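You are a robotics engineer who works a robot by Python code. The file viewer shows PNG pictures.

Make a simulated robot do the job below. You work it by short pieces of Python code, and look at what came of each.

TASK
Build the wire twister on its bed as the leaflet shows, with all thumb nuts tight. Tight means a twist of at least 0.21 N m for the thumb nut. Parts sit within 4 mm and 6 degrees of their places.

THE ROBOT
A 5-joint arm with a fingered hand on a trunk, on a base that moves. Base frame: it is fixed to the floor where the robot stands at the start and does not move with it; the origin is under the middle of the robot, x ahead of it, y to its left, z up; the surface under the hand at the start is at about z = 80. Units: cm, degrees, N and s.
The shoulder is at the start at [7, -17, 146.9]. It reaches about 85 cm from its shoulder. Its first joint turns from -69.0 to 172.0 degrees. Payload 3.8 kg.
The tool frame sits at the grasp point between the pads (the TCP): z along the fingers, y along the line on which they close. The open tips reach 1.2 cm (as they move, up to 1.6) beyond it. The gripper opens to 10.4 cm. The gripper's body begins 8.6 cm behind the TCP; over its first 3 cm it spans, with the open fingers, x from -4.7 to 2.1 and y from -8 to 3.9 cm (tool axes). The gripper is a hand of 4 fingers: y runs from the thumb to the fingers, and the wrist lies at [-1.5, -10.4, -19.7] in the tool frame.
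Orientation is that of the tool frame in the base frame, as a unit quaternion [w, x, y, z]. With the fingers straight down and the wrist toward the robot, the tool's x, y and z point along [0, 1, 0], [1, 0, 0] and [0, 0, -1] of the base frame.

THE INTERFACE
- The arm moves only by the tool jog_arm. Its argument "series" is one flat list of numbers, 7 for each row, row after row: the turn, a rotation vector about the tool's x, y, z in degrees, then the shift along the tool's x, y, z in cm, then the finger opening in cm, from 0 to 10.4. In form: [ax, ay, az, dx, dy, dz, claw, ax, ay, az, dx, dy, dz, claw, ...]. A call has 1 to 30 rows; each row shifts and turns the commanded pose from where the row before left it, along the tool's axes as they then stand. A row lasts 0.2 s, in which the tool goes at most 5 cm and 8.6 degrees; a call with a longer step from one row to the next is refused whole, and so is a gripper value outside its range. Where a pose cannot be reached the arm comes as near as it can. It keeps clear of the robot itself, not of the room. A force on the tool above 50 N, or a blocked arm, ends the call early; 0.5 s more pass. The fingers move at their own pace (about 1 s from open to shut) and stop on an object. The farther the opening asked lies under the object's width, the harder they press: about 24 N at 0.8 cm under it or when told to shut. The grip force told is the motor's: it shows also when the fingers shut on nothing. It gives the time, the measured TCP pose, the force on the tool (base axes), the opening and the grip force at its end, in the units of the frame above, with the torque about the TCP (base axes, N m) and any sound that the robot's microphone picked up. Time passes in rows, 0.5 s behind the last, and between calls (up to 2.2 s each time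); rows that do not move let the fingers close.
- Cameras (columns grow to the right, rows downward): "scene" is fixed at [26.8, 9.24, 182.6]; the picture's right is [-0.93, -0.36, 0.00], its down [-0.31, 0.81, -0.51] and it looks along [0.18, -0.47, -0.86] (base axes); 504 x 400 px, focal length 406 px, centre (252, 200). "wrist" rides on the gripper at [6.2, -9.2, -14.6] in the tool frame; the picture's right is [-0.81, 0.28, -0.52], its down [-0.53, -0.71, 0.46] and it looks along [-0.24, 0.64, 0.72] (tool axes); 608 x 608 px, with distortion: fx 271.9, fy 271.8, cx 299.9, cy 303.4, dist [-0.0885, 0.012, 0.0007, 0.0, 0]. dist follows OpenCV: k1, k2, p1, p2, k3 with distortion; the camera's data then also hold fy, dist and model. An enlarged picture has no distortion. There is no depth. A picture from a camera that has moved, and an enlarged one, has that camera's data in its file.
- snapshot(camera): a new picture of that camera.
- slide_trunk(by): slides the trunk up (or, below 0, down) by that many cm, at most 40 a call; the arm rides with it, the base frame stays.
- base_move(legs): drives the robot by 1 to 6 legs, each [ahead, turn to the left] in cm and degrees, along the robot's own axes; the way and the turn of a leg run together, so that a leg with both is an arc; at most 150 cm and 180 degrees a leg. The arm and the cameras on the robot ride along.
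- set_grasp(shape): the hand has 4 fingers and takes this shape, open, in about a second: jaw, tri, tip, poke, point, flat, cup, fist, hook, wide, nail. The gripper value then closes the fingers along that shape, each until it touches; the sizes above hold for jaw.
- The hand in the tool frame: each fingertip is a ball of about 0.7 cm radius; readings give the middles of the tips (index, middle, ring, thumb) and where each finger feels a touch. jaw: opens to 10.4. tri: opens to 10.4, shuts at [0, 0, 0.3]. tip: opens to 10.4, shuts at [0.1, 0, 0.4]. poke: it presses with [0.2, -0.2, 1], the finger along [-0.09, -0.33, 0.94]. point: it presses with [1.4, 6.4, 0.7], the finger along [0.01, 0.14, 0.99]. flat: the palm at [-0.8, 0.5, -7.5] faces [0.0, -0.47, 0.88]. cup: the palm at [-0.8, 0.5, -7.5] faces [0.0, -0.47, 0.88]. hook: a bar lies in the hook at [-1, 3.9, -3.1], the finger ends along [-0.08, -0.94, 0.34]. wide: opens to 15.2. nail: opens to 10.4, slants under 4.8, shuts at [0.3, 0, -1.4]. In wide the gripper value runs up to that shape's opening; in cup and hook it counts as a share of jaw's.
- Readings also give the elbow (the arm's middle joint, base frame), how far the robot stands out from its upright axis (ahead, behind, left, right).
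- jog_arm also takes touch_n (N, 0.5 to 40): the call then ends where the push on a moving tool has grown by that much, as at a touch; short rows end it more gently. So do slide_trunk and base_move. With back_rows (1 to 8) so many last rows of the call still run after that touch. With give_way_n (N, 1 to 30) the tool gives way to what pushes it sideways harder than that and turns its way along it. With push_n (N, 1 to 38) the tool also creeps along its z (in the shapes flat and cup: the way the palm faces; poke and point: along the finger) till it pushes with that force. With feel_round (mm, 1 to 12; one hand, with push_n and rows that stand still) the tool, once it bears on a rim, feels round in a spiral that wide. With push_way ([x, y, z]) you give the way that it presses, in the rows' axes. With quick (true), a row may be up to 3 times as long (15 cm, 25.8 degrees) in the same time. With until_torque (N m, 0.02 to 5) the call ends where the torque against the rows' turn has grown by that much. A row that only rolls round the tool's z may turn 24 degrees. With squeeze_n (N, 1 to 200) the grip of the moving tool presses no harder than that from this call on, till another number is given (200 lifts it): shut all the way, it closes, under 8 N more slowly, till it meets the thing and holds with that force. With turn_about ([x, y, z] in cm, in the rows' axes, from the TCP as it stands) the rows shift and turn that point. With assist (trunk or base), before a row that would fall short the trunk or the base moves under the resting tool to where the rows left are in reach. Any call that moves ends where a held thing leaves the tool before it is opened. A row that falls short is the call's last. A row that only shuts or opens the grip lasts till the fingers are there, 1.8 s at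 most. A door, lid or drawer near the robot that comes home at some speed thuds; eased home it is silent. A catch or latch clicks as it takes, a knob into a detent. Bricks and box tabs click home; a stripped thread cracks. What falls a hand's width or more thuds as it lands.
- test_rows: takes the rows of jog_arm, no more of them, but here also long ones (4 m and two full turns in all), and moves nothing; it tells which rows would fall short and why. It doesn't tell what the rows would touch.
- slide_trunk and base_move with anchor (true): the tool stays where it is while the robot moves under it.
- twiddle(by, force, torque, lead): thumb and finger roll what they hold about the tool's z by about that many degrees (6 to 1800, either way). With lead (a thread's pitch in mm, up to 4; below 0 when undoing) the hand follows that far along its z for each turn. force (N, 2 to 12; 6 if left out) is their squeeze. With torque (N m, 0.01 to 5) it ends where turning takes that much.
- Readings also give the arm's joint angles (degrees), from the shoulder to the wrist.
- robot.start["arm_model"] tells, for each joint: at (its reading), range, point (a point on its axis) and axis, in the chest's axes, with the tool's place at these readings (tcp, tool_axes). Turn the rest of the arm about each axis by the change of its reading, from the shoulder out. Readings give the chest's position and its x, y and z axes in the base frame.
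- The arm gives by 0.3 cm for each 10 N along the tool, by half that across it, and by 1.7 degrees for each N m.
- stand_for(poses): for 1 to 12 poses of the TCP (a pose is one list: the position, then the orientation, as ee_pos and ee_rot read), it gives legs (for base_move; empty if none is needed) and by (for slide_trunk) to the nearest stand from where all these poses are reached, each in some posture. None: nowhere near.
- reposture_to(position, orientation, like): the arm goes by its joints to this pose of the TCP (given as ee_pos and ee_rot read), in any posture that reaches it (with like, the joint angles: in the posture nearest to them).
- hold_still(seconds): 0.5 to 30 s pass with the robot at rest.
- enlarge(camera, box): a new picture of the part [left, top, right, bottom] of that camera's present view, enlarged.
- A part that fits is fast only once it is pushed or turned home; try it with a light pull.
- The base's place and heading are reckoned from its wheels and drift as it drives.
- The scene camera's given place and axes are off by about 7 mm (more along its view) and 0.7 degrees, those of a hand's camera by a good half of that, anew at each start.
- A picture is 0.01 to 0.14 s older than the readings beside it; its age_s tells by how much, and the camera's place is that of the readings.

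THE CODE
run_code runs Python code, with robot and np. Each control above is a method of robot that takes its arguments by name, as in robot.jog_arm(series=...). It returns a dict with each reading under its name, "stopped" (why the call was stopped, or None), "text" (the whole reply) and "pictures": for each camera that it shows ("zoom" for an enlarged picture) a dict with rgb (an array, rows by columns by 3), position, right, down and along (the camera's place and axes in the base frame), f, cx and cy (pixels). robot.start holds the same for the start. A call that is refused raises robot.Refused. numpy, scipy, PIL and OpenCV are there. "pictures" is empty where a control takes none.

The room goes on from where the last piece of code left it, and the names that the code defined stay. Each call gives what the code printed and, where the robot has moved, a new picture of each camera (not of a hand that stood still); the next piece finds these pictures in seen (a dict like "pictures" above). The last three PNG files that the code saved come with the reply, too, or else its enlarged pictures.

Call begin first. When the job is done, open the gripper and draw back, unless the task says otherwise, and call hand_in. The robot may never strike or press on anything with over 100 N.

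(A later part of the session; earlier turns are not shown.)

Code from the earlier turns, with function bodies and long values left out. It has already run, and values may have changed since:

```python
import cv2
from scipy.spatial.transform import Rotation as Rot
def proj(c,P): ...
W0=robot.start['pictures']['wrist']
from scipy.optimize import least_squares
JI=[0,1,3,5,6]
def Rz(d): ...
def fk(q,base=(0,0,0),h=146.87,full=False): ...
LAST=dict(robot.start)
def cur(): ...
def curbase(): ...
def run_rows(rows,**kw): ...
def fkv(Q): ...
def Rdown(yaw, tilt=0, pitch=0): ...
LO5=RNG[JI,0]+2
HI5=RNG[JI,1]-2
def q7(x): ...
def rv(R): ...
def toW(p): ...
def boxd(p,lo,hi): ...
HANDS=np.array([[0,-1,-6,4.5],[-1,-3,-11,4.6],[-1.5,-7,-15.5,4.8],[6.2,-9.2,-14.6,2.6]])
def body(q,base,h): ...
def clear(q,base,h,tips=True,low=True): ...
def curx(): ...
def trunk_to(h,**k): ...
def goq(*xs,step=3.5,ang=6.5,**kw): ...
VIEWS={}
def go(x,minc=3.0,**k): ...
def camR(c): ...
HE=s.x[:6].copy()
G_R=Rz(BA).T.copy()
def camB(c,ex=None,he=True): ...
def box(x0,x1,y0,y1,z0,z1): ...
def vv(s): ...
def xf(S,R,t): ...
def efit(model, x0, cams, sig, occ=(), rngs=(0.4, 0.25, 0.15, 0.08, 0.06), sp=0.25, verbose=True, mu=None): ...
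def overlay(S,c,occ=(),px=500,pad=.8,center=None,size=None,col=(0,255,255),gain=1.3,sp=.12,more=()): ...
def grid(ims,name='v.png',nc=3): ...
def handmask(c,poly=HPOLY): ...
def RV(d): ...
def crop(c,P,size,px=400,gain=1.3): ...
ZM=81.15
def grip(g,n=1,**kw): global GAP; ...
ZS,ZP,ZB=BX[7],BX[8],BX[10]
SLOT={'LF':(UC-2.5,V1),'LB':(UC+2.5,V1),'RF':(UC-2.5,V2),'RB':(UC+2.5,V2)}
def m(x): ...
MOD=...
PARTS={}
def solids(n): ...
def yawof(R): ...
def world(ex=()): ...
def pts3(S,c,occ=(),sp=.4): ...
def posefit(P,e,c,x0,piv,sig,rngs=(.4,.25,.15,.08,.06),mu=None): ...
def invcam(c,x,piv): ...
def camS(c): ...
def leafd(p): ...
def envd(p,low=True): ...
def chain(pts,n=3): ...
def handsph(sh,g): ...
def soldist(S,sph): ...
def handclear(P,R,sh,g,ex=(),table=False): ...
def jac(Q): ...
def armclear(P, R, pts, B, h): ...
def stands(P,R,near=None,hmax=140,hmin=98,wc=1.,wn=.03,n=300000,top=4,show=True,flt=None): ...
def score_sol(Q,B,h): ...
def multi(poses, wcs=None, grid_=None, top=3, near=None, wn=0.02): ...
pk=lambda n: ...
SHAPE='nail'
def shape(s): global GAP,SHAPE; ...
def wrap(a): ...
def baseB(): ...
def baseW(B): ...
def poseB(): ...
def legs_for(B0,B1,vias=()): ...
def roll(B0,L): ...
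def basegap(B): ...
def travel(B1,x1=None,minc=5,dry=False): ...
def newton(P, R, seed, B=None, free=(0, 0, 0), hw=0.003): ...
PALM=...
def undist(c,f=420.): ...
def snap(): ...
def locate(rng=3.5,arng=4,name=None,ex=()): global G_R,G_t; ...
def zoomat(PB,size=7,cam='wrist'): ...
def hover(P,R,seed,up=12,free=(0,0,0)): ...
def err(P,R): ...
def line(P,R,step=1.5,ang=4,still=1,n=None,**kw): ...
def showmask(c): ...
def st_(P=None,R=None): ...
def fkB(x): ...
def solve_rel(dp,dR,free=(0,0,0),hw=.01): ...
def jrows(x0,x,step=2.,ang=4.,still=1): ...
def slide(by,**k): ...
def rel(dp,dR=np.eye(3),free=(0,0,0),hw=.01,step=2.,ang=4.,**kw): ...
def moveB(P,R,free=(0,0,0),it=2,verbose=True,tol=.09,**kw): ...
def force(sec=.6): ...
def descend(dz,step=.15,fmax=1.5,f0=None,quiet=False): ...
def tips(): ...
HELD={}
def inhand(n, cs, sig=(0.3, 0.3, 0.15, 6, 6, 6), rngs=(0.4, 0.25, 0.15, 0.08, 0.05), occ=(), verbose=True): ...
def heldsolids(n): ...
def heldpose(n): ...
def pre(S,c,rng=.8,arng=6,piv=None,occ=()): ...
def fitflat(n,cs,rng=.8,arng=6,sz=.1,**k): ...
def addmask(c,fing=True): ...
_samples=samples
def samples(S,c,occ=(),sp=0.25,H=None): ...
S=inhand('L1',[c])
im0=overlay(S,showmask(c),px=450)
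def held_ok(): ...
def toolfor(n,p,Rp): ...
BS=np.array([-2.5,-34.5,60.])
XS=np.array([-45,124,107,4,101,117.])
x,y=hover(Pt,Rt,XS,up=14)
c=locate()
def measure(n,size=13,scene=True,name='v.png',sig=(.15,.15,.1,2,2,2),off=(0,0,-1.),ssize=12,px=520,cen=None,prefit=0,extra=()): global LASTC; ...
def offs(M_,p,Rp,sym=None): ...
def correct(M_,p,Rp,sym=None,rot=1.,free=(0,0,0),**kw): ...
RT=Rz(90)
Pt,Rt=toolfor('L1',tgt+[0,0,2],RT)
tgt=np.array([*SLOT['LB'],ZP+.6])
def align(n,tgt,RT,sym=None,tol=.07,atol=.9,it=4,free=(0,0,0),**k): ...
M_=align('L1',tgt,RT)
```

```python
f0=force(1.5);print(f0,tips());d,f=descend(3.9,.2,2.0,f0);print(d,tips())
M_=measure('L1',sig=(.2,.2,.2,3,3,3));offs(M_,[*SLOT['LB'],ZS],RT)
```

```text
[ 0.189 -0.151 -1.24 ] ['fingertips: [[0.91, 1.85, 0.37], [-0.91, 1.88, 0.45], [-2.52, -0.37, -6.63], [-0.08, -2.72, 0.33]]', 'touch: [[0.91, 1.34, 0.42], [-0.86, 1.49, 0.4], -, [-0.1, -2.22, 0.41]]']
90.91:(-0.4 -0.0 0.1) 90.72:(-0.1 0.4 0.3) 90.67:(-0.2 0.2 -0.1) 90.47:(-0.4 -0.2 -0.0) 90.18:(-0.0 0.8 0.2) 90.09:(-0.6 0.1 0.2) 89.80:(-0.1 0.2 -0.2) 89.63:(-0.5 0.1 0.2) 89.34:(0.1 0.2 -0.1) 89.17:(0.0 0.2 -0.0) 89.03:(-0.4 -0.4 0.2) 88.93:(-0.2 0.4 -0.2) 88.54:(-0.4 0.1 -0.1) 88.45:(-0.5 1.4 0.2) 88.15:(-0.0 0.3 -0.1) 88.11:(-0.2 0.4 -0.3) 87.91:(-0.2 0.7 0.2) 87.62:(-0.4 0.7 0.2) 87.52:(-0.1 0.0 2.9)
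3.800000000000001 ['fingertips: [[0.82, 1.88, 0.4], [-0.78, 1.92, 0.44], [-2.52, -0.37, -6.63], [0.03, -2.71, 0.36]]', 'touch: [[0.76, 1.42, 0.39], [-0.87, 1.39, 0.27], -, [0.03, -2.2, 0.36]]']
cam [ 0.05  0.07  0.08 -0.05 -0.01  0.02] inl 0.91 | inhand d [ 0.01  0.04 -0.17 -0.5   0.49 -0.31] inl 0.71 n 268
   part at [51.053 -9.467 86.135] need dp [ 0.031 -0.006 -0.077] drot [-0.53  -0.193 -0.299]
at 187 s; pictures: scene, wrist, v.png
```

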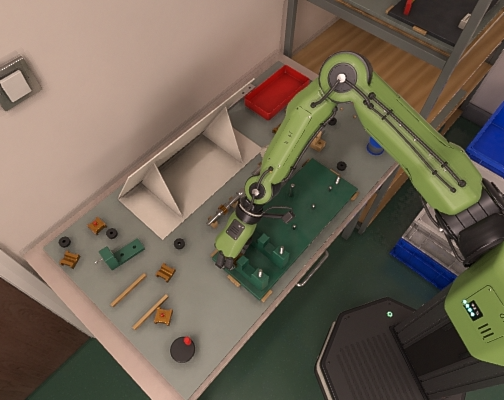

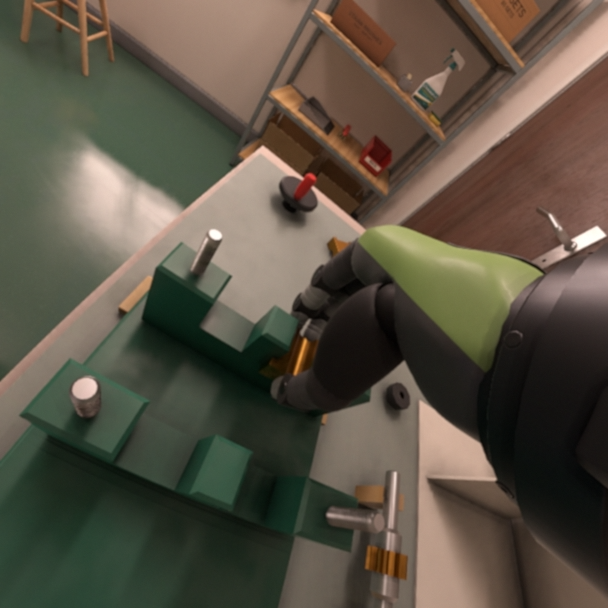

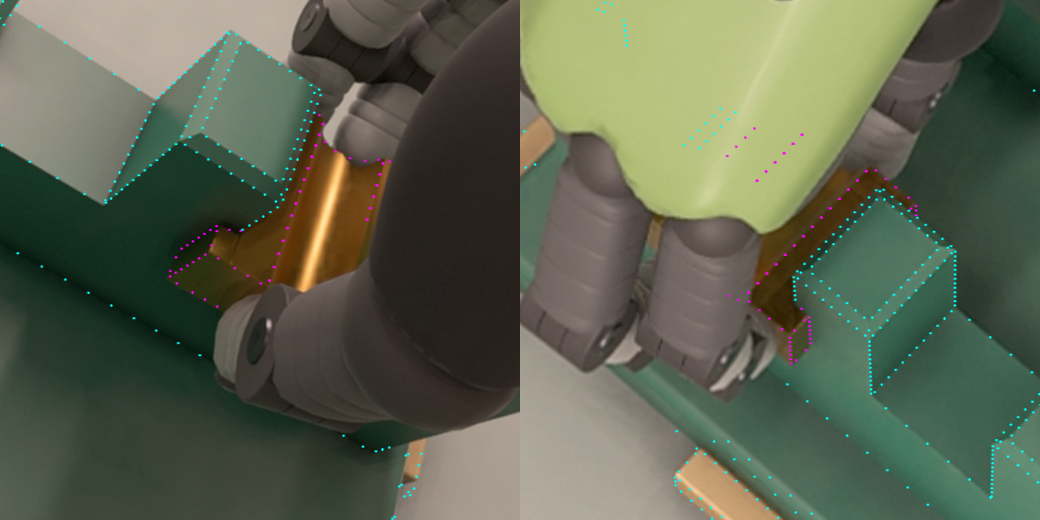

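```python
def check(n,p,Rp,size=9,sig=(.15,.15,.2,3,3,3),cams_=('wrist','scene'),name='v.png',px=420,cen=None):
    PARTS[n].update(p=np.array(p,float),R=Rp.copy(),on=True);cen=PARTS[n]['p']+[0,0,.7] if cen is None else np.array(cen,float);cs=[];Wd=world([n])
    for cam in cams_:
        c=zoomat(cen,size+3,cam);Pe,e,sm=pts3(Wd,c,occ=solids(n),sp=.15)
        x,inl=posefit(Pe,e,c,np.zeros(6),cen,[.2,.2,.07,.12,.12,.2] if cam=='wrist' else [.04,.04,.04,.01,.01,.02],rngs=(.3,.2,.12,.08,.05));cs.append(invcam(c,x,cen))
    near=[s_ for s_ in Wd if not isinstance(s_,tuple) and boxd(cen,s_.min(0),s_.max(0))<10]
    m=lambda y:xf(MOD[PARTS[n]['k']],RV(y[3:])@Rp,PARTS[n]['p']+y[:3]);y=efit(m,np.zeros(6),cs,sig,occ=near,rngs=(.3,.2,.1,.06,.05),sp=.1,verbose=False)
    print(n,'off its place by',y.round(2),'inl %.2f n %d'%(efit.inl,efit.n))
    ims=[overlay(m(y),c,occ=near,center=cen,size=size,px=px,col=(255,0,255),sp=.25) for c in cs]
    if name: grid(ims,name)
    return y,ims
grip(4.8,4);slide(9);check('L1',[*SLOT['LB'],ZS],Rz(90))
for n in ('L2','L3','L4'):
    a=PARTS[n];R=Rdown(yawof(a['R']),0,-2);P=a['p']*[1,1,0]+[0,0,82.55];print(n,handclear(P,R,'tri',4.8,[n]));globals()['st'+n]=stands(P,R,near=BS,wc=.3,wn=.03,top=3,hmax=138)
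```

```text
L1 off its place by [-0.02 -0.03  0.09 -0.57  0.03  0.26] inl 0.79 n 532
L2 [('stat', 1.53), ('tail', 4.13), ('N1', 4.88)]
  B [ -2. -38.  87.] x [ 23.  38.  36. -44.  63. 138.] cl 7.1 dh 1.1 dr 1.2 dq 7.3 sc 2.9
  B [ -9. -25.  66.] x [ 31.  30.  35. -39.  43. 137.] cl 7.1 dh 1.4 dr 1.8 dq 9.6 sc 3.6
  B [  7. -10.  71.] x [-26.  44.  98. -58.  82. 137.] cl 7.1 dh 1.1 dr 1.7 dq 6.2 sc 3.6
L3 [('tray', -0.2), ('guide', 0.85), ('gear', 4.7)]
  B [  4. -20.  61.] x [-44.  56.  39.   7. 108. 138.] cl 7.1 dh 1.5 dr 1.0 dq 6.1 sc 2.9
  B [  7. -52.  47.] x [ -4.  33.  82. -57.  61. 138.] cl 7.1 dh 1.4 dr 1.9 dq 6.2 sc 3.7
  B [ -1. -34.  81.] x [-49.  53.  34.   4. 124. 138.] cl 7.1 dh 1.8 dr 1.2 dq 8.1 sc 4.4
L4 [('N5', 0.9), ('tail', 3.4), ('wall', 6.13)]
  B [22. 51. 56.] x [-42.  56.  36.  30.  80. 138.] cl 7.1 dh 1.2 dr 0.6 dq 4.0 sc 4.6
  B [ 8. 22. 85.] x [-46.  59.  33.  17. 107. 134.] cl 7.1 dh 1.5 dr 0.7 dq 5.0 sc 4.9
  B [34. 63. 42.] x [-44.  55.  37.  40.  69. 138.] cl 7.1 dh 1.1 dr 0.6 dq 3.8 sc 5.2
at 190 s; pictures: scene, wrist, v.png
```

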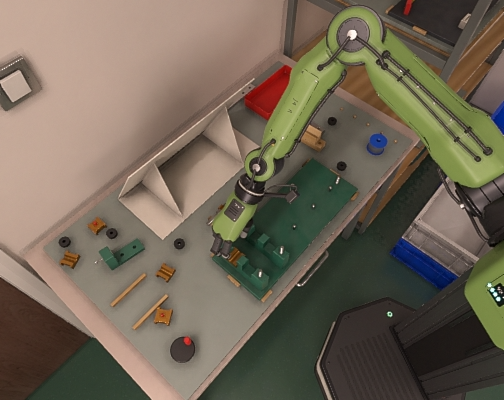

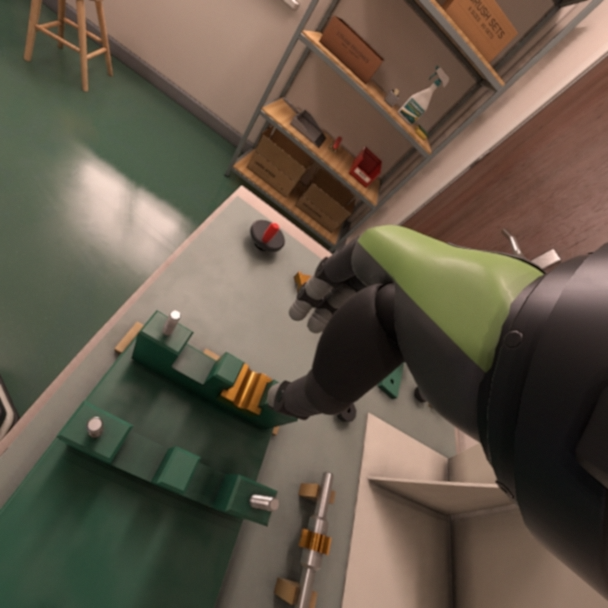

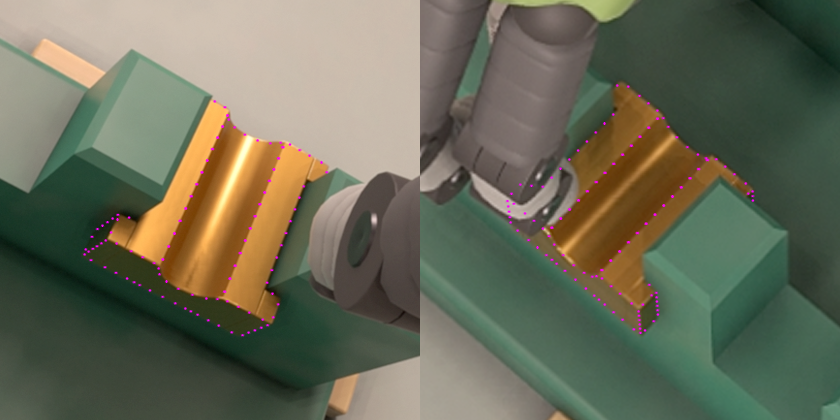

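```python
ZT=81.25
def approach(n,grasp,S_,up=12,near=2.5,free=(0,0,0),size=7,cen=(0,0,.7),arng=6,syaw=8,low=True,drive=True,rng=3.5):
    # grasp(): -> tool P,R from the part's present pose
    if drive: travel(S_['B'],S_['x'])
    P,R=grasp();x,y=hover(P,R,S_['x'],up,free);r=go(y,low=low);c=locate(rng=rng)
    ims=[overlay(world(),c,center=c['position']+c['along']*25,size=50,px=420,sp=.6)]
    c=zoomat(PARTS[n]['p']+cen,size+1);fitflat(n,[c],arng=arng,syaw=syaw)
    P,R=grasp();print('hand clearance',handclear(P,R,SHAPE,LAST['finger_gap'],[n]));z=poseB()[0][2]
    x,ep,er=newton(P,R,curx(),free=free);print('ik',x.round(1),er.round(1),clear(q7(x),curbase()[0],x[5],tips=False,low=False))
    moveB(P+[0,0,max(near,min(6,148-x[5]))],R,free=free,it=1,verbose=False);moveB(P+[0,0,near],R,free=free)
    c=zoomat(PARTS[n]['p']+cen,size);fitflat(n,[c],rng=.4,arng=2,syaw=syaw);ims.append(overlay(solids(n),c,px=420,sp=.2));grid(ims)
def gL(n,dy=0): 
    return lambda:(PARTS[n]['p']*[1,1,0]+[0,0,ZT+1.3],Rdown(yawof(PARTS[n]['R'])+dy,0,-2))
approach('L2',gL('L2'),stL2[0])
```

```text
legs [[0.0, 38.8], [-4.0, 0.0], [0.0, -11.5]] carry 0 (22.7, 'leaf') gap 17.9
base [ -2.298 -38.209  86.873] 
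ik [ 23.8  37.6  35.4 -44.1  62.6 137.6] err 0.0 [ 0.  0. -0.]
locate d [ 0.184 -0.323  0.041 -0.045  0.042 -0.383] score 0.65/0.37 inl 0.39 n 1281 base [ -2.083 -38.462  87.243]
L2 [63.171  4.261 81.231 13.438] inl 0.92 n 315
hand clearance [('stat', 1.47), ('tail', 4.13), ('N1', 4.93)]
ik [ 23.8  37.7  35.3 -44.1  62.8 137.6] [ 0.  0. -0.] (7.7, 'bench')
moveB x [ 23.1  37.7  36.5 -44.7  63.2 140. ] err [-0.08  0.06  0.03] [-0.023  0.111 -0.047] F [0.2, -0.2, 0.2]
L2 [63.151  4.309 81.273 13.534] inl 0.94 n 253
at 211 s; pictures: scene, wrist, v.png
```

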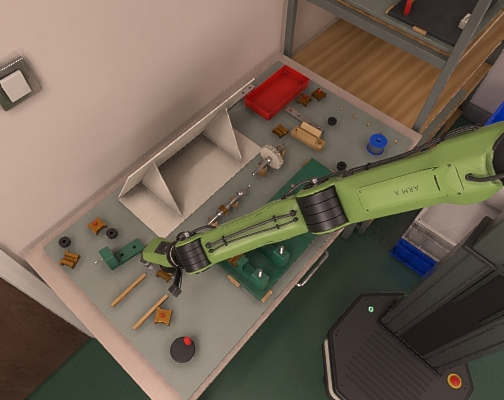

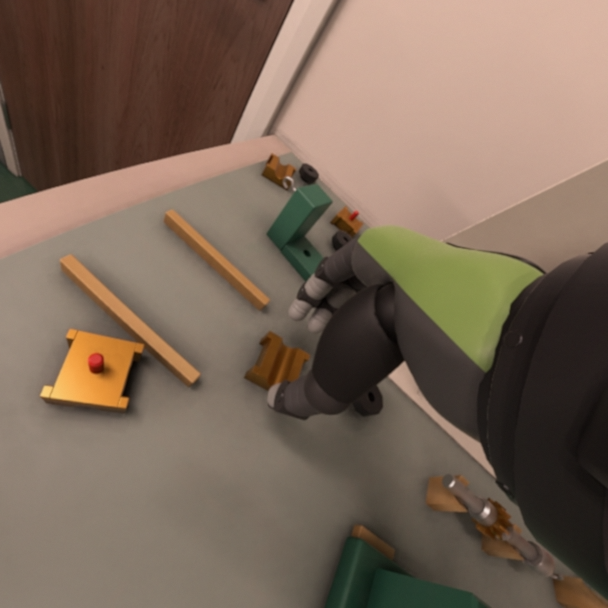

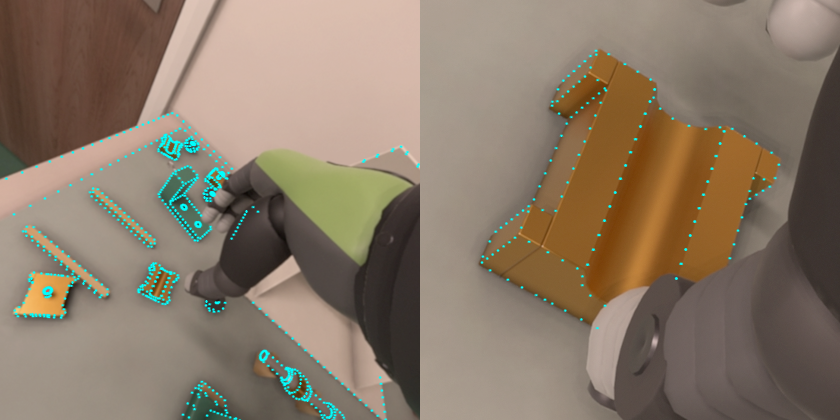

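```python
def take(n,grasp,sq=6,touch=True,pre_=.45,back=0.,lift=(.1,.1,.15,.25,.6),free=(0,0,0),sig=(.3,.3,.15,6,6,6),size=7,off=(0,0,-.5),fmax=1.0):
    P,R=grasp();p,r=poseB();d=P-p
    if np.linalg.norm(d[:2])>.1: rel([d[0],d[1],0],free=free)
    f0=force(1);z=poseB()[0][2]
    if touch:
        slide(P[2]+pre_-z);descend(pre_+.35,.1,fmax,f0);print(tips())
        if back: slide(back)
    else:
        descend(z-P[2],.5,1.5,f0)
    grip(0.,1,squeeze_n=sq);r=grip(0.,3);print('closed',r['finger_gap'],r['grip_force'],tips(),force()-f0)
    Pn,Rn=poseB();a=PARTS[n];HELD[n]=(Rn.T@(np.r_[a['p'][:2],a['p'][2] if a['p'][2]>ZM+.5 else ZT]-Pn),Rn.T@a['R'])
    for s in lift: slide(s)
    f=force(2)-f0;print('lifted',LAST['finger_gap'],f,tips())
    a['on']=False;Pn,Rn=poseB();c=zoomat(Pn+off,size);S=inhand(n,[c],sig=sig);print('tilt',np.degrees(rv(heldpose(n)[1]@a['R'].T)));grid([overlay(S,c,px=420,sp=.2,center=Pn+off,size=size),crop(c,Pn+off,size,420)])
take('L2',gL('L2'))
```

```text
82.84:(-0.0 0.0 0.0) 82.85:(0.3 0.0 -0.1) 82.66:(0.0 0.2 0.7) 82.66:(-0.2 0.1 -0.1) 82.52:(-0.4 0.2 1.2)
['fingertips: [[0.91, 3.1, 0.38], [-0.76, 3.08, 0.41], [-2.51, -0.72, -5.57], [0.01, -3.11, 0.31]]', 'touch: [-, -, -, [0.44, -3.43, 1.13]]']
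closed 2.99 5.6 ['fingertips: [[1.0, 2.09, 0.4], [-0.74, 2.23, 0.4], [-2.51, -0.46, -6.48], [0.11, -2.56, 0.24]]', 'touch: [[0.88, 1.59, 0.43], [-0.81, 1.54, 0.26], -, [0.07, -2.31, 0.58]]'] [-0.617  0.084  2.85 ]
lifted 2.97 [-0.053  0.13  -1.09 ] ['fingertips: [[1.0, 2.09, 0.4], [-0.92, 2.2, 0.35], [-2.54, -0.45, -6.47], [-0.13, -2.5, 0.22]]', 'touch: [[0.93, 1.54, 0.4], [-0.93, 1.66, 0.39], -, [-0.15, -1.91, 0.22]]']
inhand [-0.159 -0.178  1.297] d [-0.021 -0.193 -0.014  1.626  1.985 -1.9  ] sd [0.036 0.078 0.106 0.829 0.803 0.391] inl 0.74 n 227
tilt [1.279 1.876 1.964]
at 227 s; pictures: scene, wrist, v.png
```

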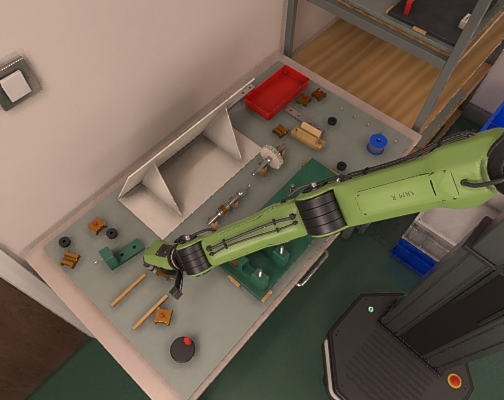

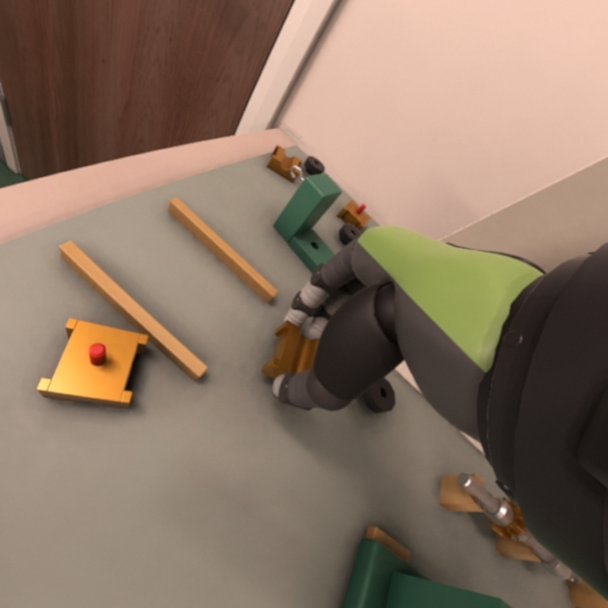

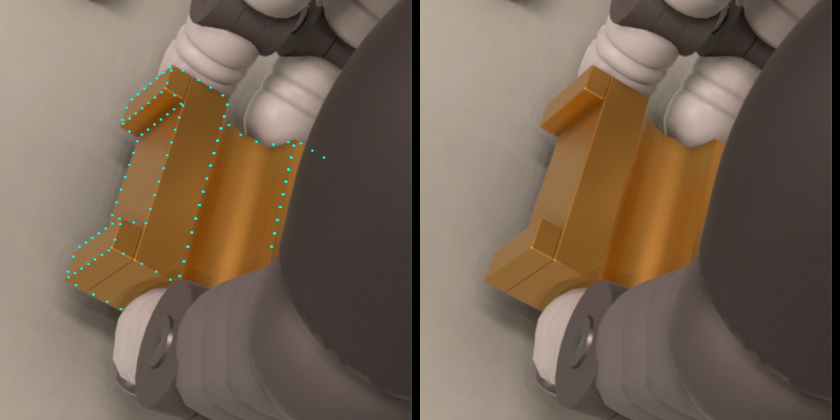

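```python
HELDS=[]
_body=body
def body(q,base,h):
    S,T=_body(q,base,h)
    if HELDS:
        P,R=fk(q,base,h);T=np.vstack([T]+[np.r_[P+R@a[:3],a[3]] for a in HELDS])
    return S,T
def hold(n):
    global HELDS
    HELDS=[]
    if n:
        Vv=np.vstack([vv(s) for s in xf(MOD[PARTS[n]['k']],HELD[n][1],HELD[n][0])]);lo,hi=Vv.min(0),Vv.max(0)
        HELDS=[np.r_[p,.5] for p in box(lo[0],hi[0],lo[1],hi[1],lo[2],hi[2])]
def raise_(z=102):
    d=z-poseB()[0][2];t=min(d,147.6-curx()[5])
    if t>.05: slide(t)
    d=z-poseB()[0][2]
    if d>.5:
        x0=curx();p0,r0=fkB(x0);base=curbase()[0];Pw=toW(p0+[0,0,d]);Rw=G_R.T@r0
        f=lambda y:np.r_[fk(q7(y),base,x0[5])[0]-Pw,6*rv(Rw.T@fk(q7(y),base,x0[5])[1]),.01*(y-x0[:5])]
        y=least_squares(f,np.clip(x0[:5],LO5+.01,HI5-.01),bounds=(LO5,HI5)).x;run_rows(jrows(x0,np.r_[y,x0[5]]))
    print('raised to',poseB()[0].round(1))
def bring(n,p,Rp,S_,up=14,gapz=1.0,drive=True,free=(0,0,0),rng=3.5):
    # p: part origin at the entry hover
    hold(n)
    if drive: travel(S_['B'],S_['x']);held_ok()
    Pt,Rt=toolfor(n,p,Rp);x,y=hover(Pt,Rt,S_['x'],up,free);go(y);held_ok();locate(rng=rng)
    Pt,Rt=toolfor(n,p,Rp);moveB(Pt+[0,0,3],Rt,it=1,free=free);slide(-2.4)
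SS=dict(B=BS,x=XS)
hold('L2');raise_(101);tgt=np.array([*SLOT['LF'],ZP+.6]);bring('L2',tgt,RT,SS,up=11);M_=align('L2',tgt,RT,sig=(.2,.3,.2,2,2,2))
```

```text
raised to [ 63.1   4.5 101.1]
legs [[0.0, 9.7], [3.9, 0.0], [0.0, -36.9]] carry 1 (21.9, 'leaf') gap 17.6
base [ -2.495 -34.442  59.963] 
gap 2.94 ['touch: [[0.98, 1.59, 0.38], [-0.87, 1.59, 0.36], -, [0.02, -2.05, 0.23]]']
ik [-41.9 121.4 120.9 -11.4 100.  120.8] err 0.0 [-0.  0. -0.]
gap 3.12 ['touch: [[0.79, 1.62, 0.31], [-0.84, 1.6, 0.34], -, [-0.04, -1.96, 0.26]]']
locate d [-0.138  0.194 -0.006 -0.045 -0.046  0.41 ] score 0.61/0.37 inl 0.39 n 1331 base [ -2.663 -34.271  59.61 ]
moveB x [-41.7 121.4 121.2 -11.6  99.9 123.6] err [0.006 0.186 0.037] [-0.048 -0.059  0.353] F [-0.3, 0.2, -1.0]
cam [ 0.03  0.05 -0.03 -0.04 -0.01  0.02] inl 0.78 | inhand d [-0.17  0.04  0.31 -2.38  2.49  1.05] inl 0.66 n 407
   part at [46.211 -9.626 90.128] need dp [-0.128  0.154 -0.361] drot [-2.473 -2.504  1.084]
cam [-0.01  0.09  0.08 -0.05 -0.04 -0.  ] inl 0.81 | inhand d [-0.01  0.05 -0.18 -0.24  1.04  0.09] inl 0.69 n 380
   part at [46.018 -9.555 89.765] need dp [0.065 0.082 0.003] drot [-0.724 -0.988 -0.07 ]
cam [ 0.02 -0.06  0.01 -0.05 -0.03 -0.01] inl 0.80 | inhand d [-0.02 -0.03  0.14 -0.31 -0.25  1.7 ] inl 0.31 n 368
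   part at [46.199 -9.213 89.714] need dp [-0.115 -0.26   0.054] drot [-0.469 -0.154  1.636]
cam [ 0.07  0.02  0.   -0.07 -0.06 -0.02] inl 0.80 | inhand d [ 0.07  0.02 -0.04  0.94  0.5  -1.54] inl 0.75 n 373
   part at [46.035 -9.701 89.777] need dp [ 0.048  0.228 -0.009] drot [ 0.971 -0.467 -1.433]
at 252 s; pictures: scene, wrist, v.png
```

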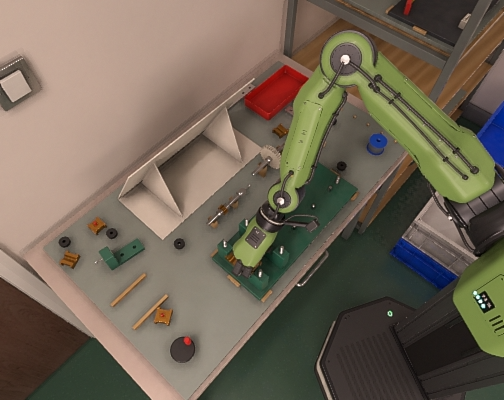

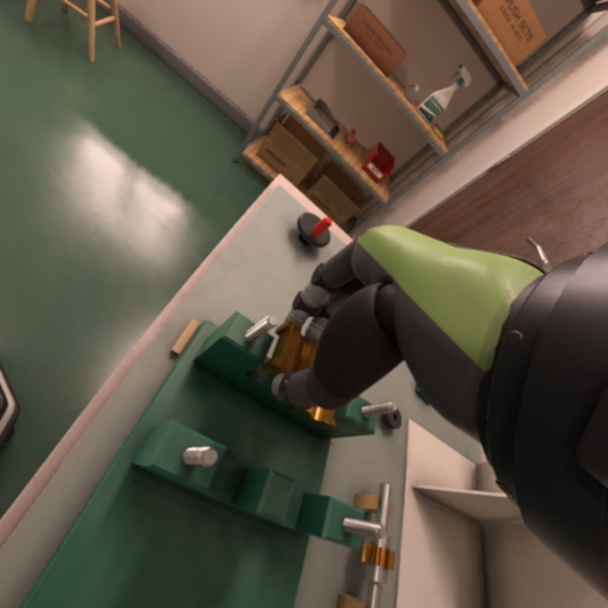

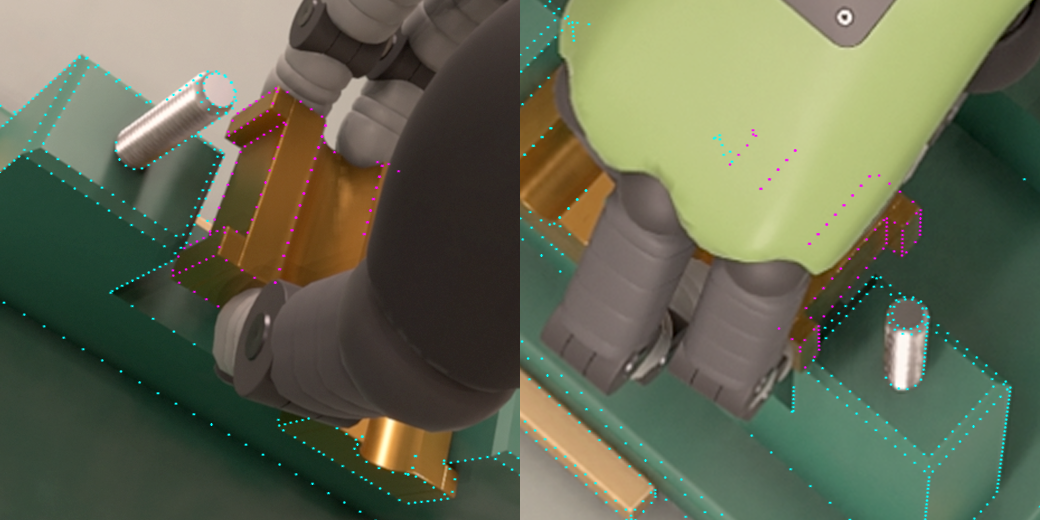

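```python
ps_=[];rs_=[]
for c in VIEWS.values():
    P,R=c['ee'];ps_.append(R.T@(c['position']-P));rs_.append(R.T@camR(c))
print(np.mean(ps_,0),np.std(ps_,0));CAMP=np.mean(ps_,0);CAMR=Rot.from_matrix(rs_).mean().as_matrix();print([np.degrees(rv(CAMR.T@r_)).round(2) for r_ in rs_])
TCR=CAMR@RV(HE[3:6]);TCP_=CAMP+CAMR@HE[:3]
def toolfrom(c):
    R=Rot.from_matrix(camR(c)@TCR.T).as_matrix();return c['position']-R@TCP_,R
def inhand(n,cs,sig=(.3,.3,.15,6,6,6),occ=(),verbose=True,prefit=.5):
    P,R=toolfrom(cs[0]);p0,R0=HELD[n];M=MOD[PARTS[n]['k']];m=lambda y:xf(M,R@RV(y[3:])@R0,P+R@(p0+y[:3]));best=None
    starts=[np.zeros(6)]
    if prefit:
        xx,piv,_=pre(m(starts[0]),cs[0],prefit,0,occ=occ);starts.append(np.r_[R.T@xx[:3],0,0,0])
    for y0 in starts:
        y=efit(m,y0,cs,sig,occ=occ,rngs=(.25,.15,.1,.06,.05),sp=.1,verbose=False,mu=np.zeros(6))
        if best is None or efit.inl>best[0]+.03: best=(efit.inl,y,efit.n,efit.sd)
    y=best[1];HELD[n]=(p0+y[:3],RV(y[3:])@R0);inhand.inl=best[0]
    if verbose: print('inhand',HELD[n][0].round(2),'d',y.round(2),'inl %.2f n %d'%(best[0],best[2]))
    return m(y)
def scenemask(s,P,R):
    hs_=handsph('tri' if SHAPE=='tri' else 'tip',LAST['finger_gap']);hs_=np.vstack([hs_,[[x_,y_,z_,2.] for x_ in (-2.3,.3) for y_,z_ in ((2.3,-9.3),(0,-11),(-2.5,-12.5))]])
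    Q=hs_[:,:3]@R.T+P;zm=np.full(s['rgb'].shape[:2],999,'f4');D=(Q-s['position'])@s['along'];q=proj(s,Q)
    for i in np.argsort(-D): cv2.circle(zm,(int(q[i,0]),int(q[i,1])),int((hs_[i,3]*1.1+.05)*s['f']/D[i]),float(D[i]),-1)
    s['zm']=zm;return s
def measure(n,size=13,scene=True,name='v.png',sig=(.15,.15,.1,2,2,2),off=(0,0,-1.),ssize=12,px=480,cen=None,prefit=.4):
    global LASTC
    pp,Rp=heldpose(n);cen=pp+off if cen is None else np.array(cen,float);c=zoomat(cen,size);Wd=world()
    Pe,e,sm=pts3(Wd,c,occ=heldsolids(n),sp=.15);x,inl=posefit(Pe,e,c,np.zeros(6),cen,[.2,.2,.07,.12,.12,.2],rngs=(.4,.3,.2,.12,.08,.05,.05));c2=invcam(c,x,cen)
    P,R=toolfrom(c2);cs=[c2]
    if scene:
        s=scenemask(zoomat(cen,ssize,'scene'),P,R);Pe,e,sm=pts3(Wd,s,occ=heldsolids(n),sp=.2);xs_,_=posefit(Pe,e,s,np.zeros(6),cen,[.04,.04,.04,.01,.01,.02],rngs=(.15,.1,.08));cs.append(invcam(s,xs_,cen))
    near=[s_ for s_ in Wd if not isinstance(s_,tuple) and boxd(cen,s_.min(0),s_.max(0))<9]
    print('cam',x.round(2),'inl %.2f |'%inl,end=' ');S=inhand(n,cs,sig,near,prefit=prefit)
    if name: grid([overlay(S,cc,occ=near,center=cen,size=min(size,ssize)*.85,px=px,col=(255,0,255),sp=.2,more=[(Wd,S,(0,255,255))]) for cc in cs],name)
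    LASTC=cs;return P+R@HELD[n][0],R@HELD[n][1],P,R
M_=align('L2',tgt,RT,sig=(.2,.2,.2,2,2,2),tol=.08,atol=1.1)
```

```text
[  6.209  -9.203 -14.643] [0.073 0.114 0.11 ]
[array([ 0.  , -0.11, -0.05]), array([ 0.01, -0.  , -0.07]), array([-0.02,  0.03,  0.05]), array([ 0.11,  0.1 , -0.02]), array([-0.22, -0.02, -0.06]), array([ 0.04, -0.03,  0.13]), array([ 0.  , -0.07,  0.06]), array([ 0.08,  0.11, -0.03])]
cam [ 0.07  0.02 -0.   -0.07 -0.06 -0.01] inl 0.81 | inhand [-0.2  -0.18  1.42] d [ 0.08 -0.1  -0.11  0.05  0.2  -0.19] inl 0.82 n 341
   part at [46.034 -9.698 89.769] need dp [ 0.049  0.225 -0.001] drot [ 1.137 -0.543 -1.616]
cam [ 0.17  0.12  0.05 -0.06 -0.04 -0.01] inl 0.78 | inhand [-0.2  -0.19  1.41] d [-0.   -0.01 -0.    0.07  0.2  -0.22] inl 0.84 n 324
   part at [46.097 -9.465 89.8  ] need dp [-0.014 -0.007 -0.032] drot [ 0.564 -0.083 -0.322]
at 253 s; pictures: scene, wrist, v.png
```

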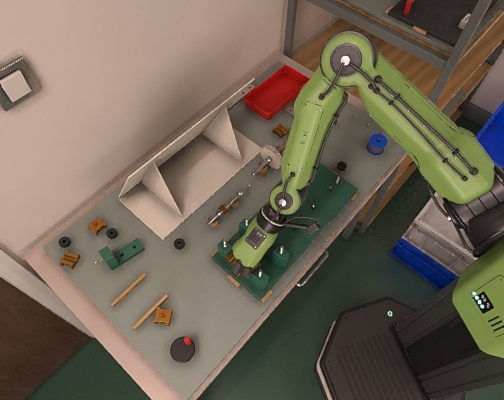

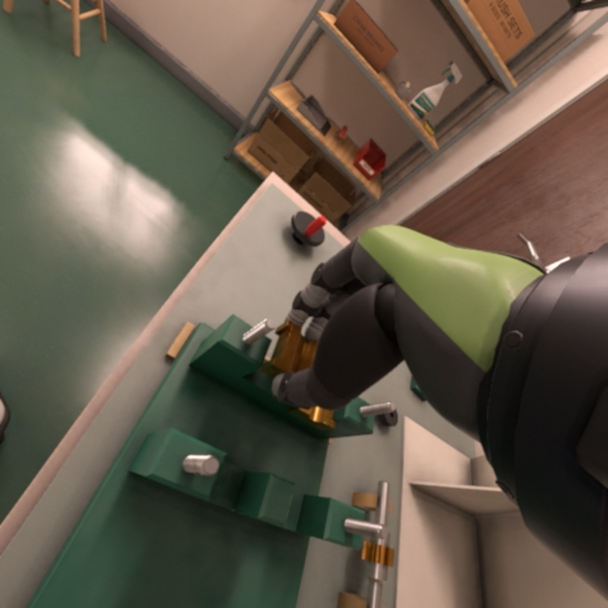

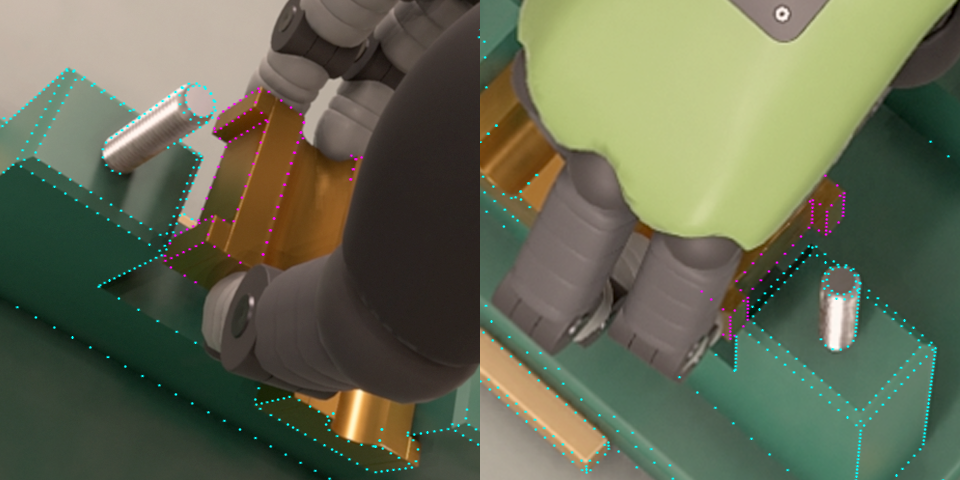

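```python
_zoomat=zoomat
def zoomat(PB,size=7,cam='wrist'):
    if cam=='scene': return _zoomat(PB,size,cam)
    P,R=cur();c=dict(W0);Rc=R@CAMR;pose=dict(position=P+R@CAMP,right=Rc[:,0],down=Rc[:,1],along=Rc[:,2]);c.update(pose);c=camB(c)
    p=proj(c,PB)[0];d=(np.array(PB)-c['position'])@c['along'];hh=int(min(max(size/2*272/d,50),300));p=np.clip(p,hh,608-hh)
    z=dict(robot.enlarge(camera='wrist',box=[int(p[0]-hh),int(p[1]-hh),int(p[0]+hh),int(p[1]+hh)])['pictures']['zoom']);z.update(pose)
    return addmask(camB(z))
def seatL(n,slot,RT,kind=0,depth=None,open_=4.8):
    z0=ZS+.05+1.5*kind;f0=force(1.5);d,f=descend(M_[0][2]-z0+.35,.2,2.0,f0)
    M=measure(n,sig=(.2,.2,.2,3,3,3),prefit=0);dp,dr=offs(M,[*SLOT[slot],z0],RT)
    if abs(dp[2])>.25: print('NOT SEATED');return False
    grip(open_,4);hold(None);slide(9);check(n,[*SLOT[slot],z0],RT);return True
seatL('L2','LF',RT)
```

```text
91.13:(0.3 -0.4 0.2) 90.91:(0.1 -0.5 0.3) 90.69:(0.3 -0.1 -0.2) 90.44:(0.5 -0.5 0.6) 90.24:(0.7 -0.4 -0.1) 90.13:(0.8 -0.1 0.5) 90.00:(0.4 0.1 -0.1) 89.70:(0.3 -0.1 -0.1) 89.50:(0.6 -0.3 -0.4) 89.27:(-0.3 0.5 -0.5) 89.10:(-0.8 0.2 -0.0) 88.88:(-0.2 -0.4 -0.4) 88.64:(-0.3 0.3 0.8) 88.48:(0.3 0.6 0.3) 88.45:(1.8 1.4 4.1)
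cam [-0.03 -0.07  0.08 -0.05 -0.02 -0.16] inl 0.78 | inhand [-0.14 -0.14  1.46] d [ 0.06  0.05  0.05 -0.92 -0.26 -1.16] inl 0.48 n 192
   part at [46.033 -9.352 86.925] need dp [ 0.051 -0.121 -0.817] drot [-0.14   0.443 -1.695]
NOT SEATED
at 271 s; pictures: scene, wrist, v.png
```

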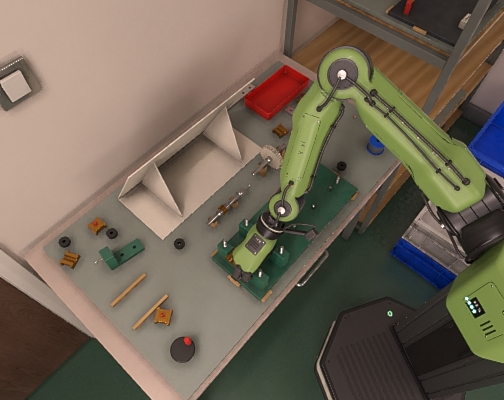

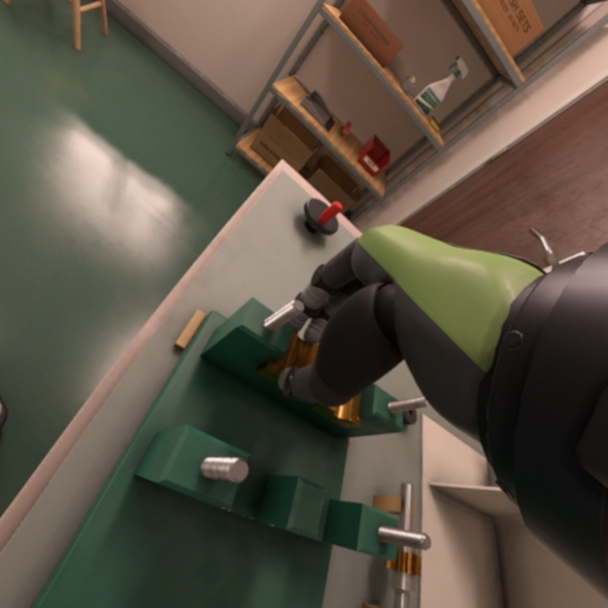

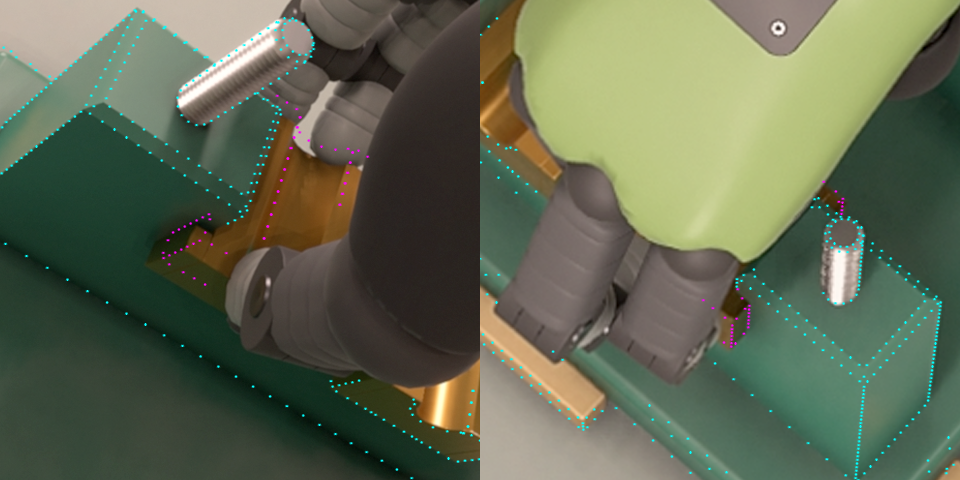

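```python
print(LAST['finger_gap'],tips());grip(4.8,5);print(tips(),force());hold(None);slide(9);check('L2',[*SLOT['LF'],ZS+.05],RT);
```

```text
2.56 ['fingertips: [[0.82, 1.99, 0.31], [-0.84, 2.01, 0.36], [-2.54, -0.45, -6.47], [-0.23, -1.99, 0.32]]', 'touch: [[0.85, 1.48, 0.39], [-0.85, 1.5, 0.35], -, [-0.13, -2.01, 0.54]]']
['fingertips: [[0.87, 3.13, 0.49], [-0.76, 3.02, 0.36], [-2.49, -0.7, -5.61], [0.05, -3.2, 0.34]]'] [-0.299 -0.14   0.14 ]
L2 off its place by [-0.03 -0.02  0.03 -0.54 -0.04  0.  ] inl 0.77 n 524
at 276 s; pictures: scene, wrist, v.png
```

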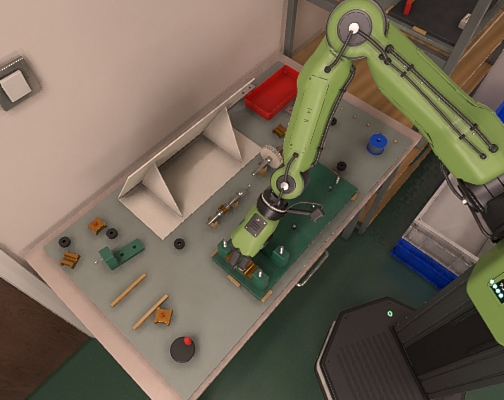

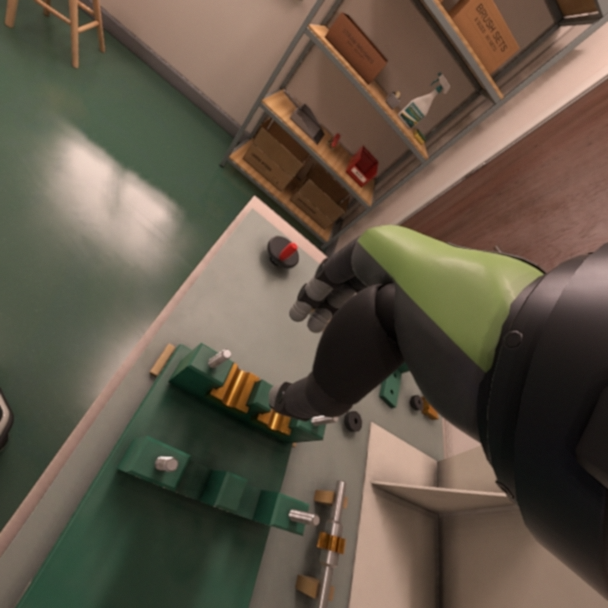

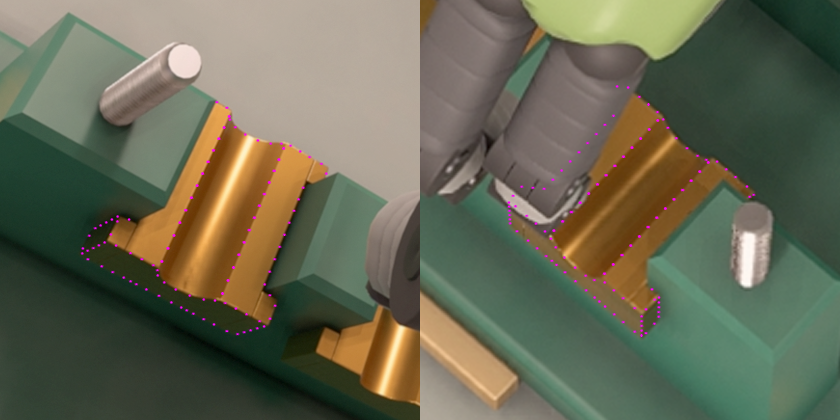

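```python
def gL(n,dy=0,sx=.45):
    def g():
        R=Rdown(yawof(PARTS[n]['R'])+dy,0,-2);return PARTS[n]['p']*[1,1,0]+[0,0,ZT+1.27]+sx*R[:,0],R
    return g
P,R=gL('L3')();print([handclear(P,R,'tri',g,['L3']) for g in (4.4,4.8)])
grip(4.6,3);stL3=stands(P,R,near=BS,wc=.3,wn=.03,top=2,hmax=137)
approach('L3',gL('L3'),stL3[0],up=13,near=3.2)
```

```text
[[('tray', -0.09), ('guide', 1.28), ('gear', 4.32)], [('tray', -0.25), ('guide', 1.29), ('gear', 4.28)]]
  B [  5. -13.  58.] x [-45.  58.  33.  16. 107. 135.] cl 7.1 dh 1.5 dr 0.7 dq 5.2 sc 3.3
  B [  5. -52.  44.] x [  4.  30.  77. -56.  54. 137.] cl 7.1 dh 1.6 dr 2.1 dq 6.6 sc 3.9
legs [[0.0, 9.8], [22.7, 0.0], [0.0, -11.8]] carry 0 (21.0, 'self') gap 10.6
base [  5.571 -12.749  57.576] 
ik [-44.8  58.   31.8  16.8 107.  135.1] err 0.0 [-0. -0.  0.]
Traceback (most recent call last):
  File "code60", line 7, in <module>
    approach('L3',gL('L3'),stL3[0],up=13,near=3.2)
    ~~~~~~~~^^^^^^^^^^^^^^^^^^^^^^^^^^^^^^^^^^^^^^
  File "code54", line 5, in approach
    P,R=grasp();x,y=hover(P,R,S_['x'],up,free);r=go(y,low=low);c=locate(rng=rng)
                                                 ~~^^^^^^^^^^^
  File "code17", line 13, in go
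    return gox(x,minc=-0.5 if k.get('low',True) else 0.5,via=plan(x,minc,**k),**k)
                                                             ~~~~^^^^^^^^^^^^
  File "code17", line 11, in plan
    raise Exception('no path')
Exception: no path
at 283 s; pictures: scene, wrist
```

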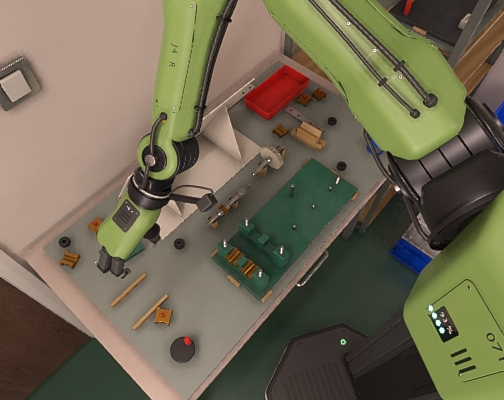

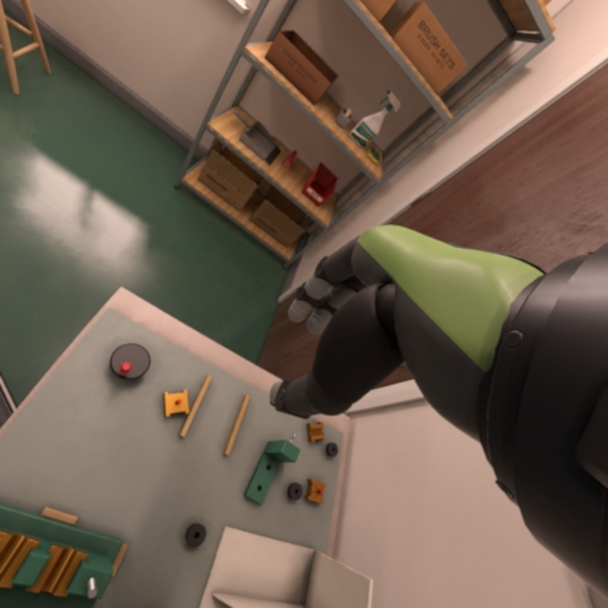

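```python
def clearv(X,base=None,low=True):
    B=baseB() if base is None else base;X=np.atleast_2d(X);Q=np.zeros((len(X),7));Q[:,JI]=X[:,:5];P,R,pts,_=fkv(Q)
    S=[pts[:,1]+(pts[:,2]-pts[:,1])*s for s in (0,.25,.5,.75,1)]+[pts[:,2]+(pts[:,3]-pts[:,2])*s for s in (.25,.5,.75,1)]
    hs=np.array(list(HANDS[1:])+[[.6,5.9,.3,1],[-2.8,6,0,1],[0,-6,.2,1],[0,0,.3,1],[-1,5,-5,1.5],[0,-5,-5,1.5]]+list(HELDS));rad=np.r_[[7.2]*5,5.9,5.6,5.3,5,hs[:,3]]
    S=np.concatenate([np.stack(S,1),P[:,None]+np.einsum('nij,kj->nki',R,hs[:,:3])],1);Sw=S@Rz(B[2]).T+np.c_[np.tile(B[:2],(len(X),1)),X[:,5]][:,None]
    c=np.min([(v-rad).min(1) for v in envd(Sw,low).values()],0)
    return np.minimum(c,(boxd(S[:,5:],[-22,-13,-200],[15,13,20])-rad[5:]).min(1))
def segmin(a,b,**k):
    n=int(max(abs(a-b).max()/2,2));return clearv(a+(b-a)*np.linspace(0,1,n+1)[:,None],**k).min()
def plan(x,minc=4.0,x0=None,**k):
    x=np.array(x,float);x0=curx() if x0 is None else x0;hh=max(x0[5],x[5]);a=np.r_[x0[:5],hh];b=np.r_[x[:5],hh]
    mc=min(minc,clearv(np.array([a,b]),**k).min()-.15)
    if segmin(a,b,**k)>=mc: return []
    rg=np.random.default_rng(0);found=[]
    for sg in (10,20,30,45):
        V_=a+(b-a)*rg.uniform(0,1,(250,1));V_[:,:5]=np.clip(V_[:,:5]+rg.normal(0,sg,(250,5)),LO5+3,HI5-3);V_=V_[(clearv(V_,**k)>minc+1)&(V_[:,2]>12)][:90]
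        A=[v for v in V_ if segmin(a,v,**k)>=mc];Bv=[v for v in V_ if segmin(v,b,**k)>=mc];L=lambda *p:sum(np.linalg.norm((u_-w)[:5]*[1,1,1,.6,.4]) for u_,w in zip(p[:-1],p[1:]))
        cand=sorted([(L(a,u_,w,b),i,j) for i,u_ in enumerate(A) for j,w in enumerate(Bv)])[:200]
        for l,i,j in cand:
            if (A[i]==Bv[j]).all(): return [A[i]]
            if segmin(A[i],Bv[j],**k)>=minc: return [A[i],Bv[j]]
    raise Exception('no path')
def go(x,minc=4.0,**k):
    x=np.array(x,float);x0=curx();hh=max(x0[5],x[5])
    c=clearv(x,**k)[0]
    if c<0: raise Exception('target too close %.1f'%c)
    try: via=plan(x,minc,**k)
    except Exception:
        hh=147.6;x0=np.r_[x0[:5],hh];via=plan(x,minc,x0=x0,**k)
    lo=min(segmin(curx(),np.r_[x0[:5],hh],**k)-clearv(curx(),**k)[0]+1,segmin(np.r_[x[:5],hh],x,**k))
    if lo<0: raise Exception('vertical leg too close %.1f'%lo)
    if hh>curx()[5]+.3: trunk_to(hh)
    r=goq(*via,x)
    if r['stopped']: raise Exception('stopped '+r['text'])
    e=abs(curx()-x)[:5].max()
    if e>4: raise Exception('posture differs %s %s'%(curx(),x))
    if abs(x[5]-curbase()[1])>.3: r=trunk_to(x[5])
    return r
approach('L3',gL('L3'),stL3[0],up=12,near=3.6,drive=False)
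```

```text
ik [-44.8  58.   31.8  16.8 107.  135.1] err 0.0 [-0. -0.  0.]
locate d [ 0.115  0.655 -0.02   0.067  0.037 -0.323] score 0.59/0.35 inl 0.38 n 1077 base [  5.177 -13.59   57.89 ]
L3 [ 71.284 -52.836  81.227  -5.223] inl 0.93 n 316
hand clearance [('tray', -0.12), ('guide', 1.08), ('gear', 4.48)]
ik [-45.   58.1  32.5  16.1 107.3 135.1] [-0. -0.  0.] (7.6, 'tray')
moveB x [-45.9  58.5  33.7  15.2 108.4 138.5] err [ 0.048 -0.033  0.12 ] [ 0.125 -0.225  0.365] F [0.3, 0.0, -0.8]
L3 [ 71.218 -52.691  81.275  -5.22 ] inl 0.94 n 244
at 296 s; pictures: scene, wrist, v.png
```

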